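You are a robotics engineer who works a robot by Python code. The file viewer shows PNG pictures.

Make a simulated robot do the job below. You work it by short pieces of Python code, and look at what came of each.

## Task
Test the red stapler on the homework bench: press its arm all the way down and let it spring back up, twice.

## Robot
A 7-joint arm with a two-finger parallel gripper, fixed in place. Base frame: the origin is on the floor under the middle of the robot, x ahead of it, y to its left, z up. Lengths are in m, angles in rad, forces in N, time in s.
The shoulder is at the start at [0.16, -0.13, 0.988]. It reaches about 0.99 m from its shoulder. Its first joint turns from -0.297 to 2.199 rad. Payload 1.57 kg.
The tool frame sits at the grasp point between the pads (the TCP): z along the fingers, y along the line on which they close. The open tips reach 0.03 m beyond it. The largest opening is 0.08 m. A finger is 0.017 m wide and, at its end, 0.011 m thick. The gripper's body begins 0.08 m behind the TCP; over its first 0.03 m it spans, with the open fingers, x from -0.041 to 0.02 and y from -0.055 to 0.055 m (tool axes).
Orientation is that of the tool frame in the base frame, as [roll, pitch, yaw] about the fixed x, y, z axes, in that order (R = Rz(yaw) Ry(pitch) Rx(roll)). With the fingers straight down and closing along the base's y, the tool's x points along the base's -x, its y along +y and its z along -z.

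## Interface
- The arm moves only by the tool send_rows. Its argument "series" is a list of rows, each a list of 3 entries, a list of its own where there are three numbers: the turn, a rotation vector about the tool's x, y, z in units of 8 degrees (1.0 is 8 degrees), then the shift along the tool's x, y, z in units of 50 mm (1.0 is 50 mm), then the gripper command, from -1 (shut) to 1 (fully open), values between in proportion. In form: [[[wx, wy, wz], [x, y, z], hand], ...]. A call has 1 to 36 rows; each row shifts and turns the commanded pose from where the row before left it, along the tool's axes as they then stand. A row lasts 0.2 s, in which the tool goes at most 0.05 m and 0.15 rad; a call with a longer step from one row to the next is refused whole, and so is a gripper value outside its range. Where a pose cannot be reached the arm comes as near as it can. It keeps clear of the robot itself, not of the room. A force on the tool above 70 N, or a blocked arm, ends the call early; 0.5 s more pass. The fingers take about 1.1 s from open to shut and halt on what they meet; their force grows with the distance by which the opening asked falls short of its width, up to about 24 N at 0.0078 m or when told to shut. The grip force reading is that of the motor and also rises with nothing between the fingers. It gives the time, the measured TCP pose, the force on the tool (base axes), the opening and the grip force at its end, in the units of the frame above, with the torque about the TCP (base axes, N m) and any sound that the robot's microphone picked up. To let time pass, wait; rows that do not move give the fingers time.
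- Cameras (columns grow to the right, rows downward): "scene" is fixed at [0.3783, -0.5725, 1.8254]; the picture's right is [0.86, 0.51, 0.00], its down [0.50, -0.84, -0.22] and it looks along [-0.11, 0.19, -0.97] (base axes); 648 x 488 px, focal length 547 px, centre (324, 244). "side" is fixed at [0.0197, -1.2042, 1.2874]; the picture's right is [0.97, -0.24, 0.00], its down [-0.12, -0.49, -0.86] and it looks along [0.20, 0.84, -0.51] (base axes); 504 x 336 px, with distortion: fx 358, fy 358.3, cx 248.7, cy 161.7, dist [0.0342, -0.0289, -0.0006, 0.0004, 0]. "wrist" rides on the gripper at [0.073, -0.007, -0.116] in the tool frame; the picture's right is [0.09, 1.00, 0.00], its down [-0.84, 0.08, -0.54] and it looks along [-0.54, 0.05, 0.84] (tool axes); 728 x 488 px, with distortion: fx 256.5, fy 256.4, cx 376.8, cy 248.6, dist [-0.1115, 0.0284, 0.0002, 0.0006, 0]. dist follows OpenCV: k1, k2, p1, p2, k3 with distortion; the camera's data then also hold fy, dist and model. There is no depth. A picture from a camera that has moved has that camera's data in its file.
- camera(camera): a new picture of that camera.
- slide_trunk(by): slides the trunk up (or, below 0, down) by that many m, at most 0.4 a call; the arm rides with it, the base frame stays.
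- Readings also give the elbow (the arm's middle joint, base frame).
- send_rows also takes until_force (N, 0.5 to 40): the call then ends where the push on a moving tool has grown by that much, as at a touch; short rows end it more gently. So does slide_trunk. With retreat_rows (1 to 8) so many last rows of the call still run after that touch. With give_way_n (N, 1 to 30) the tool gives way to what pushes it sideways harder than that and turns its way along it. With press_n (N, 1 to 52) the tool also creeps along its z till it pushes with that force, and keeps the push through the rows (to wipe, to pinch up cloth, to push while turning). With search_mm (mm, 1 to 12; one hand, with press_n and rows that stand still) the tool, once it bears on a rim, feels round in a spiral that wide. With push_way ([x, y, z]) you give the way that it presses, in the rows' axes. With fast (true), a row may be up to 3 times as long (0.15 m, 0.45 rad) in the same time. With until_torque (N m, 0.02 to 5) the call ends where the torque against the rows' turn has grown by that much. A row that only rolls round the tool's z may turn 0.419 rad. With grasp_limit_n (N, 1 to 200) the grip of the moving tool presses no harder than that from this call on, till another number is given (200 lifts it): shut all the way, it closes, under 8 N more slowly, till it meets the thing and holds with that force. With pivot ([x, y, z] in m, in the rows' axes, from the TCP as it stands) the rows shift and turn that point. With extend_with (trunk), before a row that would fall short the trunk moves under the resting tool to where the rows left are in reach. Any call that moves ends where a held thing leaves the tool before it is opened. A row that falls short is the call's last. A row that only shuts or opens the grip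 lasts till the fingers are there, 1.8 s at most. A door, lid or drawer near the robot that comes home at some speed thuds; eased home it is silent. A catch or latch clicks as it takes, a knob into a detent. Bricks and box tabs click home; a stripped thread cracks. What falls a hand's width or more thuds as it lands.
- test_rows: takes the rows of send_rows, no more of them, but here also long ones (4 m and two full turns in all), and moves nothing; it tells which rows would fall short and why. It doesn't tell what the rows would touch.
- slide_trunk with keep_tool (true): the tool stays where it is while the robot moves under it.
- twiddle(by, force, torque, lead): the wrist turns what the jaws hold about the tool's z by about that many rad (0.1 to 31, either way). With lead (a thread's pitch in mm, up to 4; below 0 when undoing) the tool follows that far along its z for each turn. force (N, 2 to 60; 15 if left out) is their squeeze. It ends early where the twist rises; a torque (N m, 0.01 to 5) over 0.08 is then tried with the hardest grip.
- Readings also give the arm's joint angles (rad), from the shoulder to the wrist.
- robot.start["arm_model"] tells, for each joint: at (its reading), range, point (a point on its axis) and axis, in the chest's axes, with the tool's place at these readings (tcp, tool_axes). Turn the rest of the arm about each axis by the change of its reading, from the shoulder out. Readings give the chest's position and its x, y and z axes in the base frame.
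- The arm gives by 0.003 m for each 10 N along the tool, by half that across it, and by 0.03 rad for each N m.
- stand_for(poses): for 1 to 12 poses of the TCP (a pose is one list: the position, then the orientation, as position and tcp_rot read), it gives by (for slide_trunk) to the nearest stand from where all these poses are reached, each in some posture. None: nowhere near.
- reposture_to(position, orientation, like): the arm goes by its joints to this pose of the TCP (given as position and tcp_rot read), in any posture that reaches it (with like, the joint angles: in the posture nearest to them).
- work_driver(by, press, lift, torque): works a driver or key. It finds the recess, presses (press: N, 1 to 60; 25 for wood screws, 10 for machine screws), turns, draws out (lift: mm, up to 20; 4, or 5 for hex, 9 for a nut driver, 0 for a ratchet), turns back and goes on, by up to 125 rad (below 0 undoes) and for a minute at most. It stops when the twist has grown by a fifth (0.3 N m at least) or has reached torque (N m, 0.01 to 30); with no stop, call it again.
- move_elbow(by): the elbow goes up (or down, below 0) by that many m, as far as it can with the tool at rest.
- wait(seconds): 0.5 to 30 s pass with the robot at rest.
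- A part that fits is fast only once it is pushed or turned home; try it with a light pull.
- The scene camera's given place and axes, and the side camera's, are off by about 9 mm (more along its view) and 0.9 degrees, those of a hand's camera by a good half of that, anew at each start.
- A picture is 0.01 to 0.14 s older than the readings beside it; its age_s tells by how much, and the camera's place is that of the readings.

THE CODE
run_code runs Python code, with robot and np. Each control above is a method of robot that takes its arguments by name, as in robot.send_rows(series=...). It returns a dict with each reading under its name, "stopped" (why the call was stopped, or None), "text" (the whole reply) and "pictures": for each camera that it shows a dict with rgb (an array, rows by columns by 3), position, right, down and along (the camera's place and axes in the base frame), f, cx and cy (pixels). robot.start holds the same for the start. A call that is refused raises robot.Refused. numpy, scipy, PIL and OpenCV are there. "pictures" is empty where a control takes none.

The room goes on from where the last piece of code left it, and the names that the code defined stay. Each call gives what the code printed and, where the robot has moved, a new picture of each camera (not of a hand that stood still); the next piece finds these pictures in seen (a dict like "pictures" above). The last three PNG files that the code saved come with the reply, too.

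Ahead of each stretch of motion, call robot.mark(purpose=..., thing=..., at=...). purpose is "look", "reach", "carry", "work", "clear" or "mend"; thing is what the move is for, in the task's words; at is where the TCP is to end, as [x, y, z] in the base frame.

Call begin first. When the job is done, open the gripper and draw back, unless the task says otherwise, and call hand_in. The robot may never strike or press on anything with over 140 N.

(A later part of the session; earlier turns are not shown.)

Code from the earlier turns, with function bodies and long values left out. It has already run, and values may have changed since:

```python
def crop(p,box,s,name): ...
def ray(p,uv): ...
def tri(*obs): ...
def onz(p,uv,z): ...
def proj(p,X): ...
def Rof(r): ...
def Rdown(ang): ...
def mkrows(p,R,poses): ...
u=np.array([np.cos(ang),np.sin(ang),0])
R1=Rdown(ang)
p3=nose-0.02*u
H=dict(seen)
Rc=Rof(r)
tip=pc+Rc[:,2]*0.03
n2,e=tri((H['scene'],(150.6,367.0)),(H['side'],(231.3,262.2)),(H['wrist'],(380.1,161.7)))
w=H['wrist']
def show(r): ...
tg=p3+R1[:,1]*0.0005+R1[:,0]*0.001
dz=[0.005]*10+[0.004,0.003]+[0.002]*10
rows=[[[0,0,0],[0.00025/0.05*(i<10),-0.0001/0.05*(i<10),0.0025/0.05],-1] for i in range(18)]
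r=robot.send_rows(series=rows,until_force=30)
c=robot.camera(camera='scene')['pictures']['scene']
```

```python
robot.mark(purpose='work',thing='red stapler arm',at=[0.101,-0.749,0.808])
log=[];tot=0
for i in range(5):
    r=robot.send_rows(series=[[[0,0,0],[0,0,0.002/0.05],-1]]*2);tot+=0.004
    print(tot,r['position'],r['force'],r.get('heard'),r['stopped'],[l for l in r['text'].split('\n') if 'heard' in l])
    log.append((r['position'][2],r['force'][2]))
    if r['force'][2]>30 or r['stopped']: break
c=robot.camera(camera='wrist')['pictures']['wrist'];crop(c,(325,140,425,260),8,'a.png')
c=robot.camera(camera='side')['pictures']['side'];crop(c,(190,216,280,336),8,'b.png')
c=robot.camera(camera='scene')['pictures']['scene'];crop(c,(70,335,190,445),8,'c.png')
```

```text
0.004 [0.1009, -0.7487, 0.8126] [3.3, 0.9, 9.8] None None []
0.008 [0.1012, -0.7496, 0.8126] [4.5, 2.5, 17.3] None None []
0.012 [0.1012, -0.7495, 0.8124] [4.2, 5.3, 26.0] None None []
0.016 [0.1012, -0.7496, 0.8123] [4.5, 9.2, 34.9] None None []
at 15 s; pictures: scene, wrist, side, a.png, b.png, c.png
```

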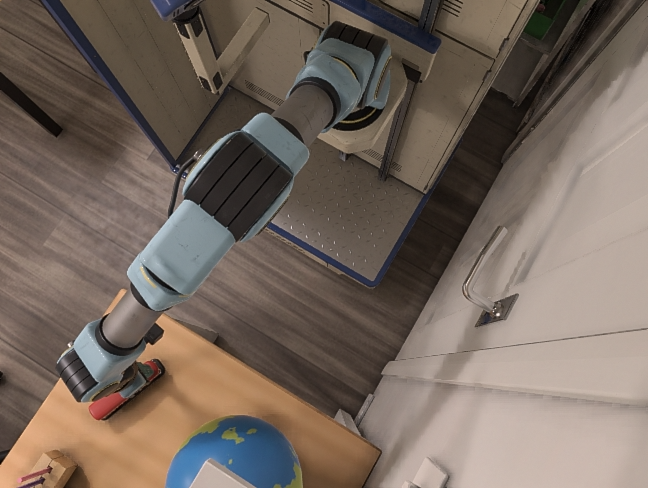

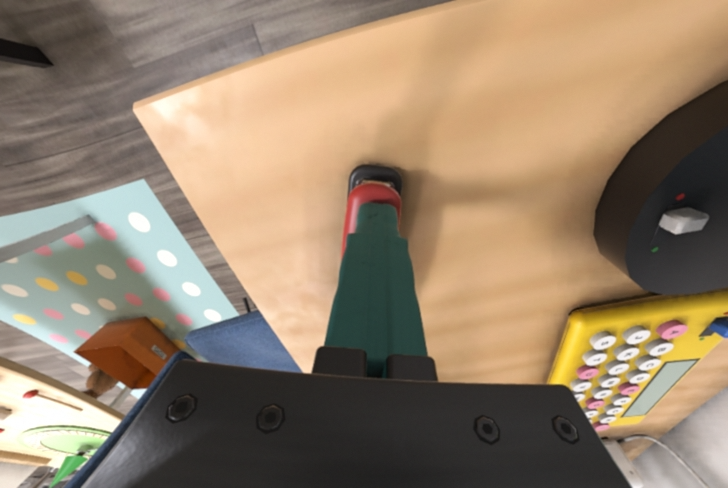

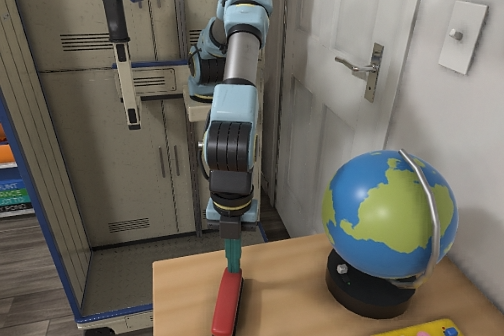

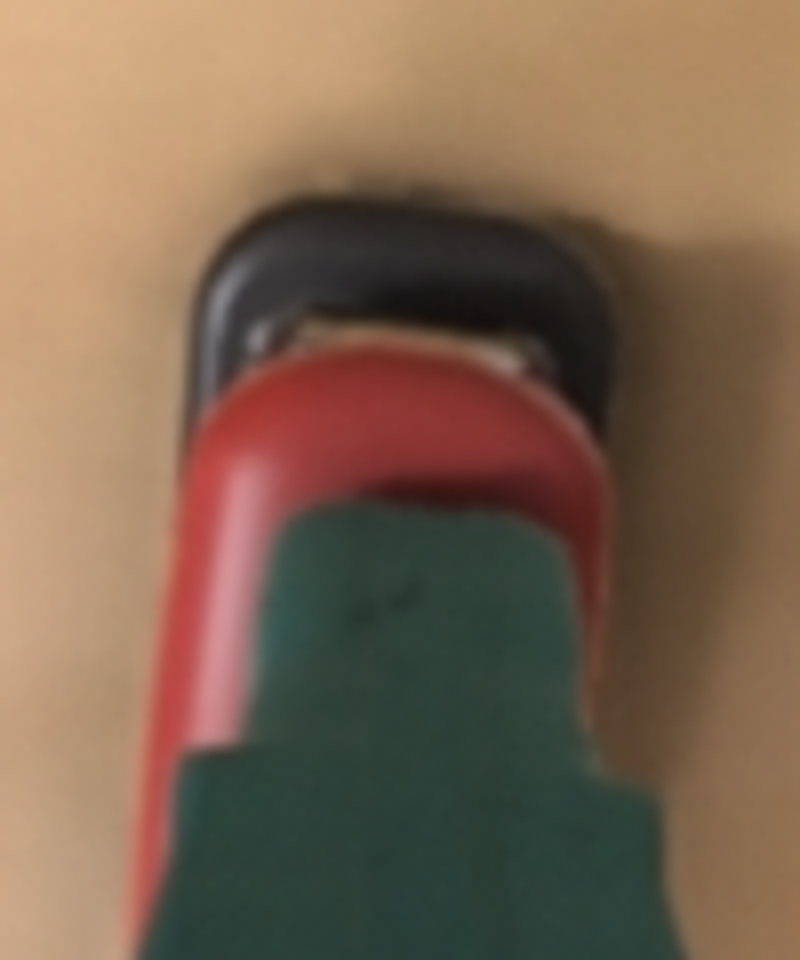

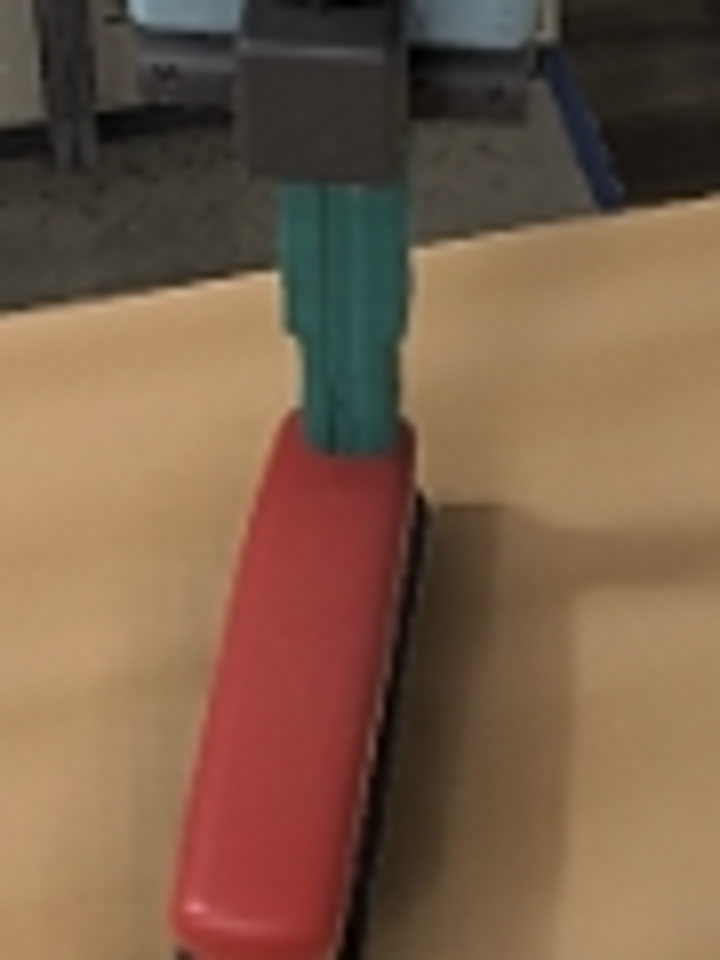

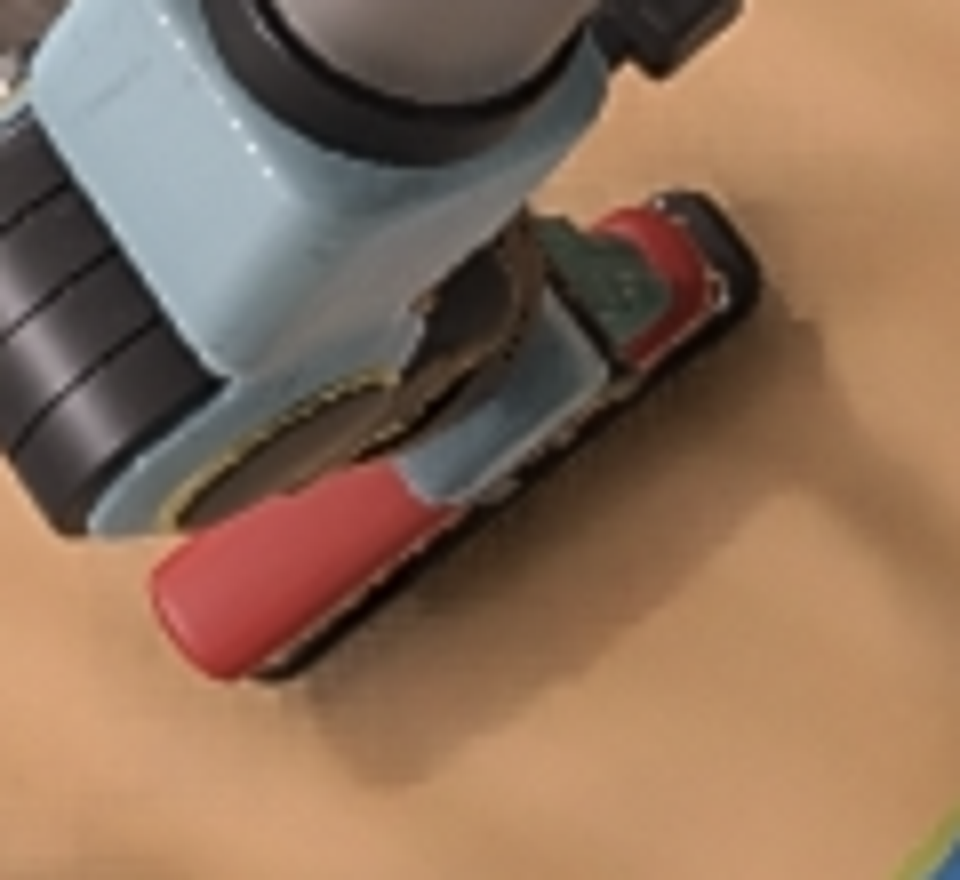

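```python
robot.mark(purpose='work',thing='red stapler arm',at=[0.100,-0.751,0.837])
up=[(0,-0.006),(0,-0.010),(-0.0015,-0.010),(-0.001,-0.009),(0,-0.005)]
r=robot.send_rows(series=[[[0,0,0],[x/0.05,0,z/0.05],-1] for x,z in up]);print(r['text'])
c=robot.camera(camera='wrist')['pictures']['wrist'];crop(c,(325,140,425,260),8,'a.png')
c=robot.camera(camera='side')['pictures']['side'];crop(c,(180,245,280,336),9,'b.png')
c=robot.camera(camera='scene')['pictures']['scene'];crop(c,(70,335,190,445),8,'c.png')
```

```text
time_s: 16.6
position: [0.0987, -0.7508, 0.8373]
tcp_rot: [3.139, 0.002, 1.242]
force: [-0.9, 0.0, -0.8]
ft_torque: [-0.03, 0.03, 0.01]
finger_gap: 0.0001
gripper_force: 18.1
joint angles: [1.424, 0.822, -0.405, 1.426, 0.361, 0.965, -0.021]
elbow: [0.1935, -0.4477, 1.2351]
joints allow a turn about the tool's z of: [3.491, -3.665]
trunk travel left (down, up): [-0.564, 0.226]
chest position: [0.1603, -0.0009, 0.988]
chest axes: [[1.0, 0.0, -0.0002], [0.0, 1.0, 0.0006], [0.0002, -0.0006, 1.0]]
at 17 s; pictures: scene, wrist, side, a.png, b.png, c.png
```

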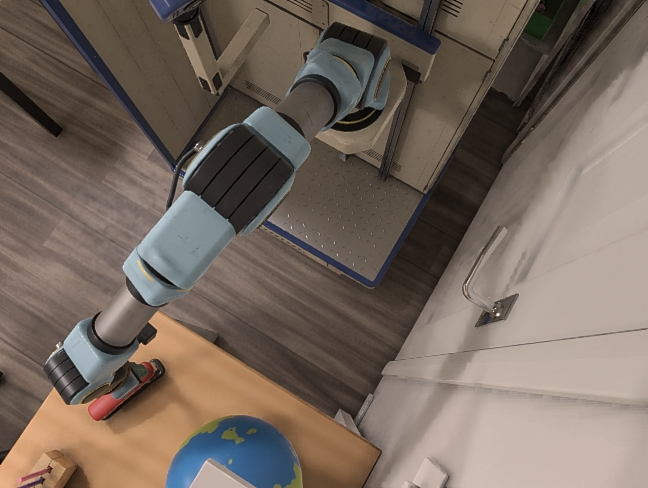

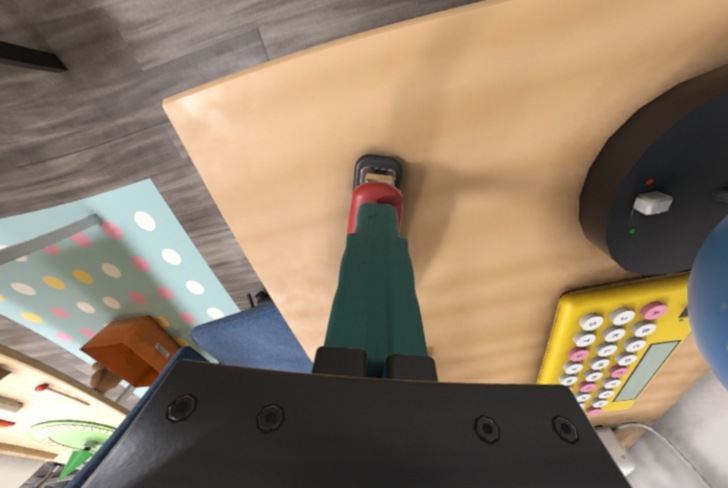

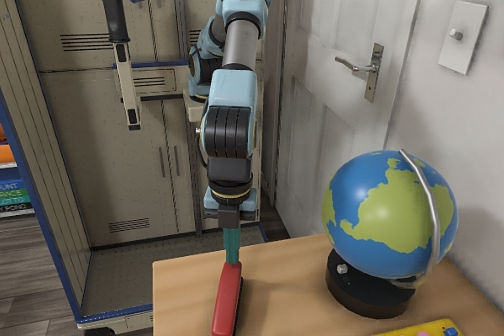

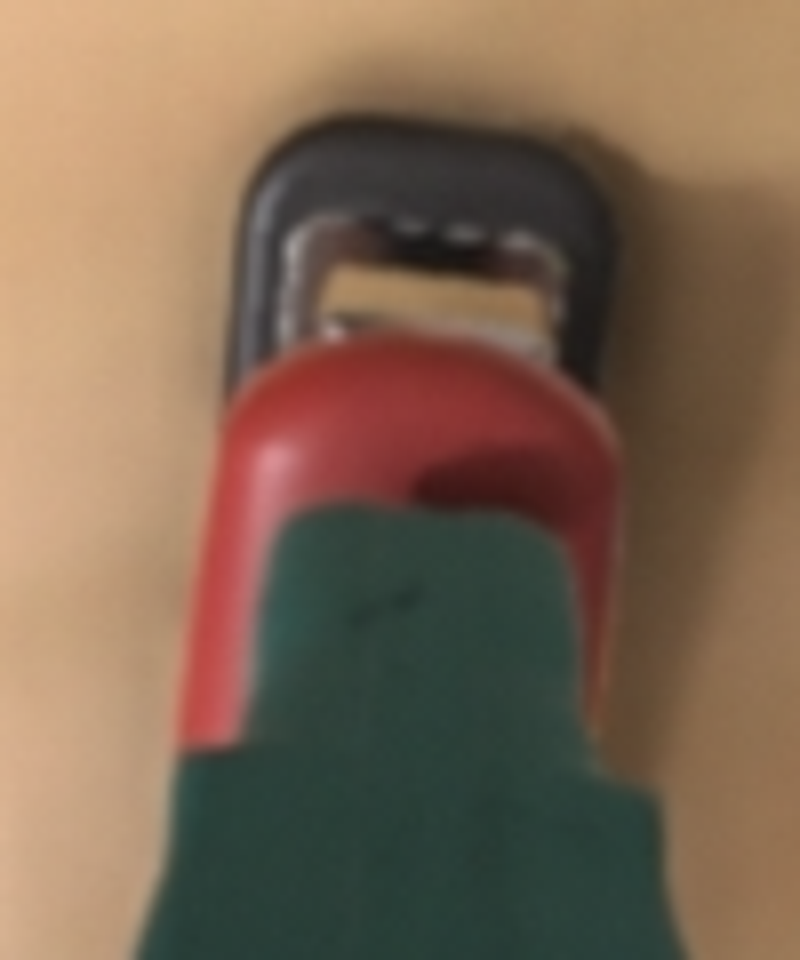

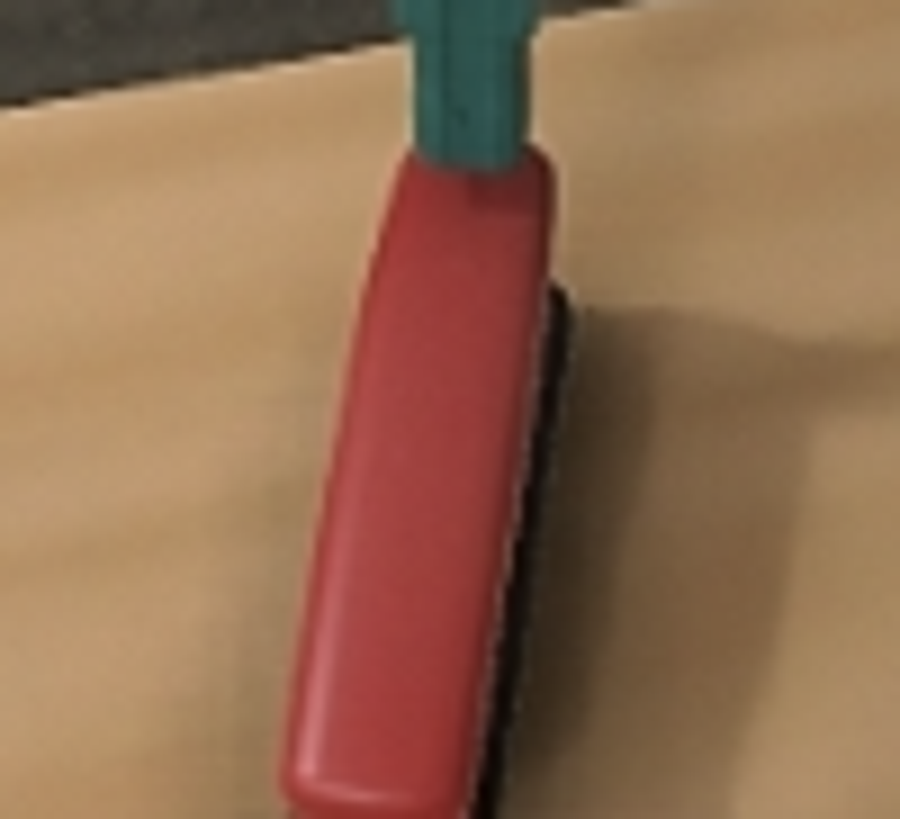

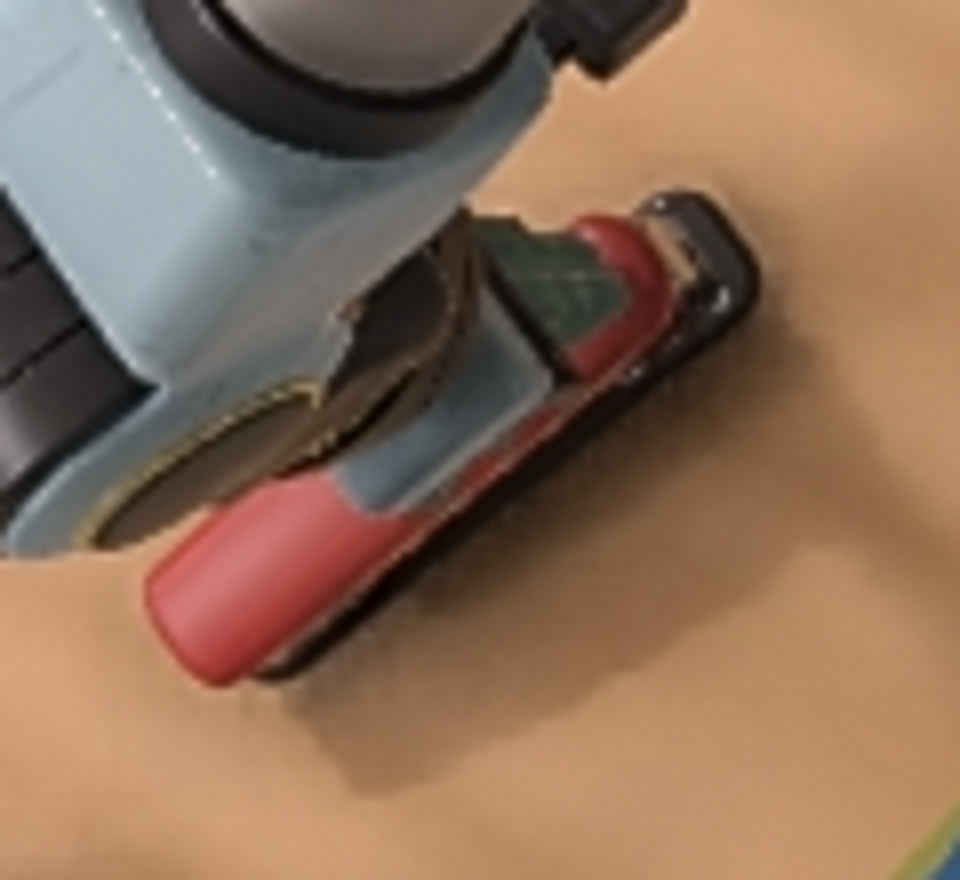

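```python
robot.mark(purpose='work',thing='red stapler arm',at=[0.100,-0.749,0.8125])
dn=[(0,0.004),(0,0.005),(0.0007,0.005),(0.0007,0.005),(0.0006,0.004),(0.0005,0.004),(0.0002,0.004),(0.0002,0.003),(0.0002,0.003)]
r=robot.send_rows(series=[[[0,0,0],[x/0.05,0,z/0.05],-1] for x,z in dn]);print(r['text'])
```

```text
time_s: 18.6
position: [0.0994, -0.7485, 0.8117]
tcp_rot: [3.139, 0.009, 1.244]
force: [0.5, 7.2, 26.4]
ft_torque: [-0.03, 0.07, -0.03]
finger_gap: 0.0001
gripper_force: 18.9
joint angles: [1.426, 0.853, -0.391, 1.449, 0.374, 0.906, -0.03]
elbow: [0.1929, -0.4558, 1.2278]
joints allow a turn about the tool's z of: [3.491, -3.665]
trunk travel left (down, up): [-0.564, 0.226]
chest position: [0.1599, 0.0011, 0.989]
chest axes: [[1.0, 0.0, -0.0001], [0.0, 1.0, -0.0005], [0.0001, 0.0005, 1.0]]
heard: thud
at 19 s; pictures: scene, wrist, side
```

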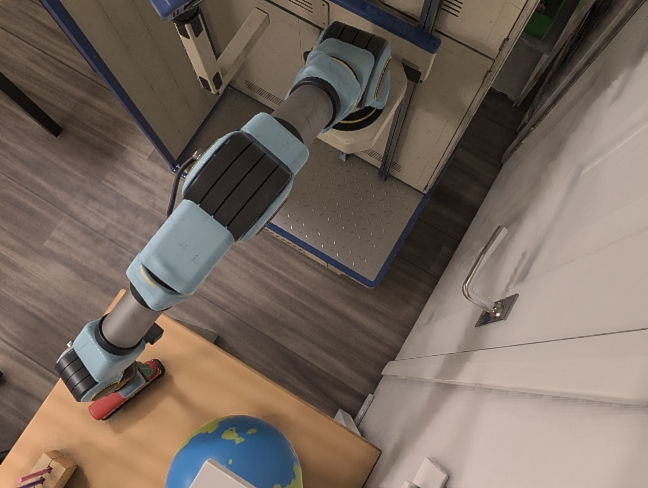

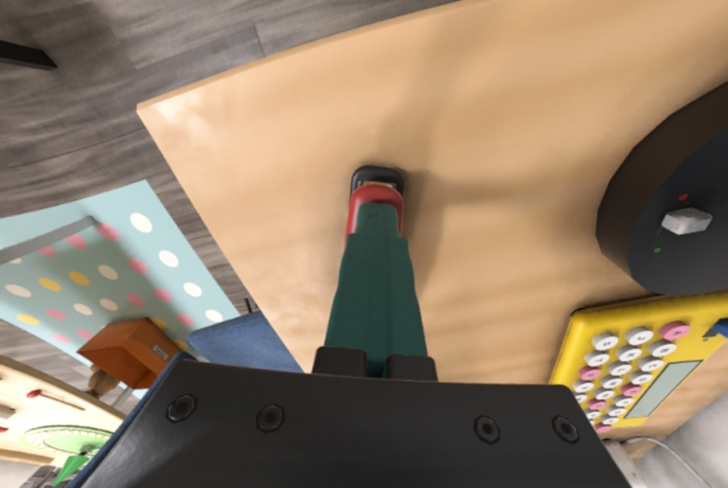

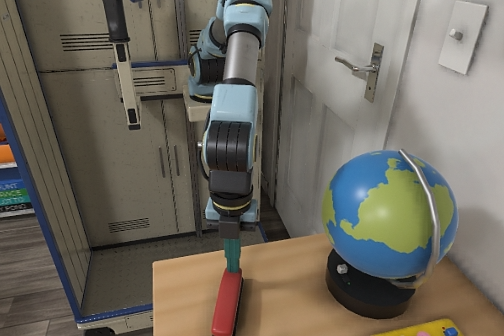

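```python
up=[(0,-0.006,-1),(-0.001,-0.010,-1),(-0.0015,-0.012,-1),(0,-0.018,-1),(0.002,-0.026,-1),(0.007,-0.030,-0.5),(0.012,-0.028,0),(0.014,-0.020,0.4),(0.011,-0.012,0.8),(0.005,-0.005,1)]
end=np.array(r['position'])+u*sum(a[0] for a in up)+[0,0,-sum(a[1] for a in up)-0.012]
robot.mark(purpose='clear',thing='red stapler',at=end.tolist())
r=robot.send_rows(series=[[[0,0,0],[x/0.05,0,z/0.05],g] for x,z,g in up]);print(r['text'])
c=robot.camera(camera='side')['pictures']['side'];crop(c,(180,245,280,336),9,'b.png')
c=robot.camera(camera='scene')['pictures']['scene'];crop(c,(70,335,190,445),8,'c.png')
```

```text
time_s: 21.1
position: [0.1156, -0.7039, 0.965]
tcp_rot: [3.14, -0.002, 1.245]
force: [0.0, 1.0, -0.6]
ft_torque: [0.03, -0.02, 0.01]
finger_gap: 0.0802
gripper_force: 0.0
joint angles: [1.344, 0.571, -0.457, 1.499, 0.271, 1.136, 0.044]
elbow: [0.1965, -0.3738, 1.3092]
joints allow a turn about the tool's z of: [3.491, -3.491]
trunk travel left (down, up): [-0.564, 0.226]
chest position: [0.16, -0.0012, 0.9891]
chest axes: [[1.0, 0.0, -0.0002], [0.0, 1.0, 0.0005], [0.0002, -0.0005, 1.0]]
at 21 s; pictures: scene, wrist, side, b.png, c.png
```

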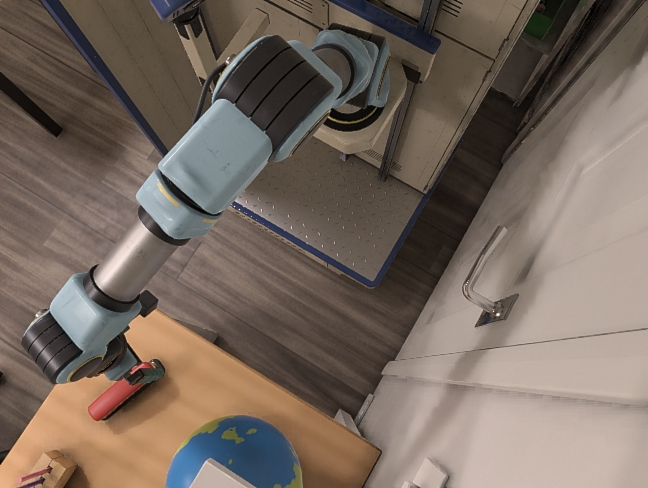

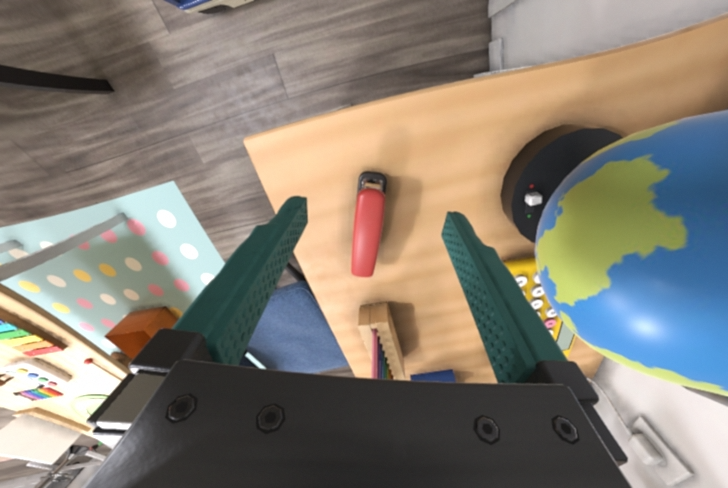

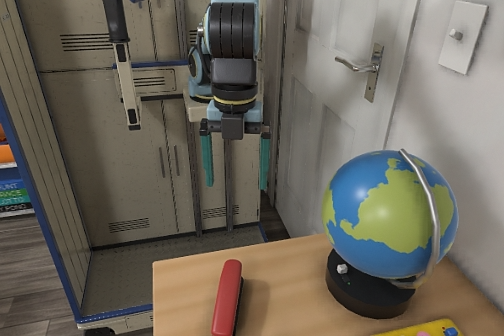

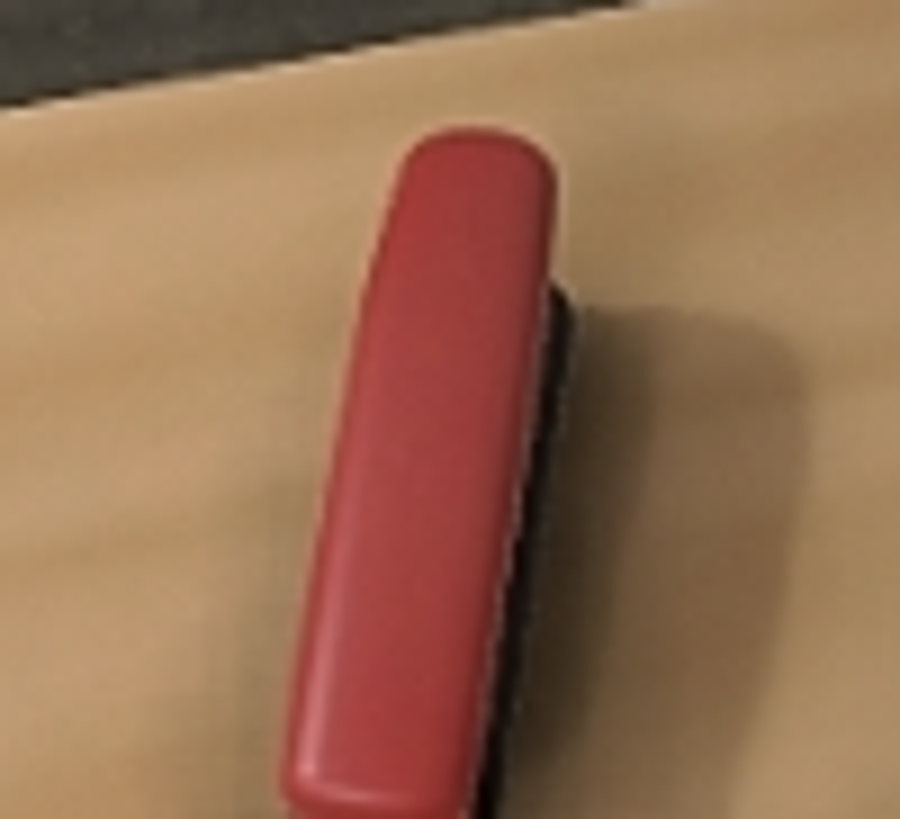

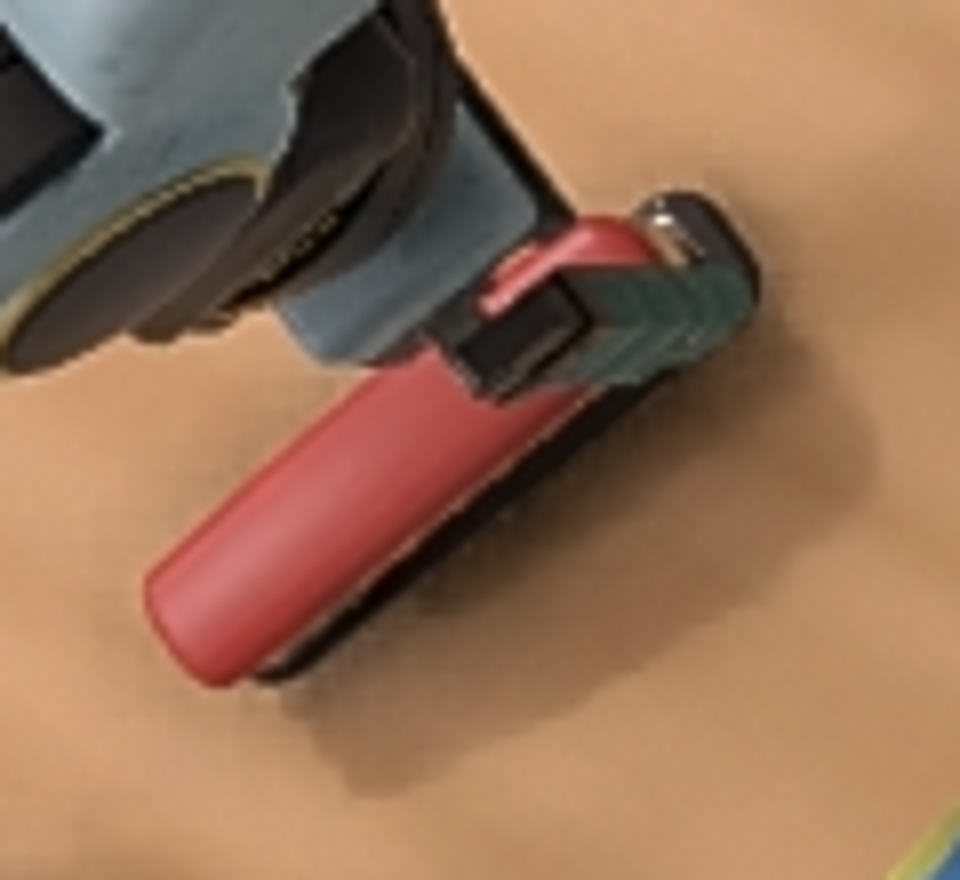

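Request:
hand_in()

```text
Handed in.
```

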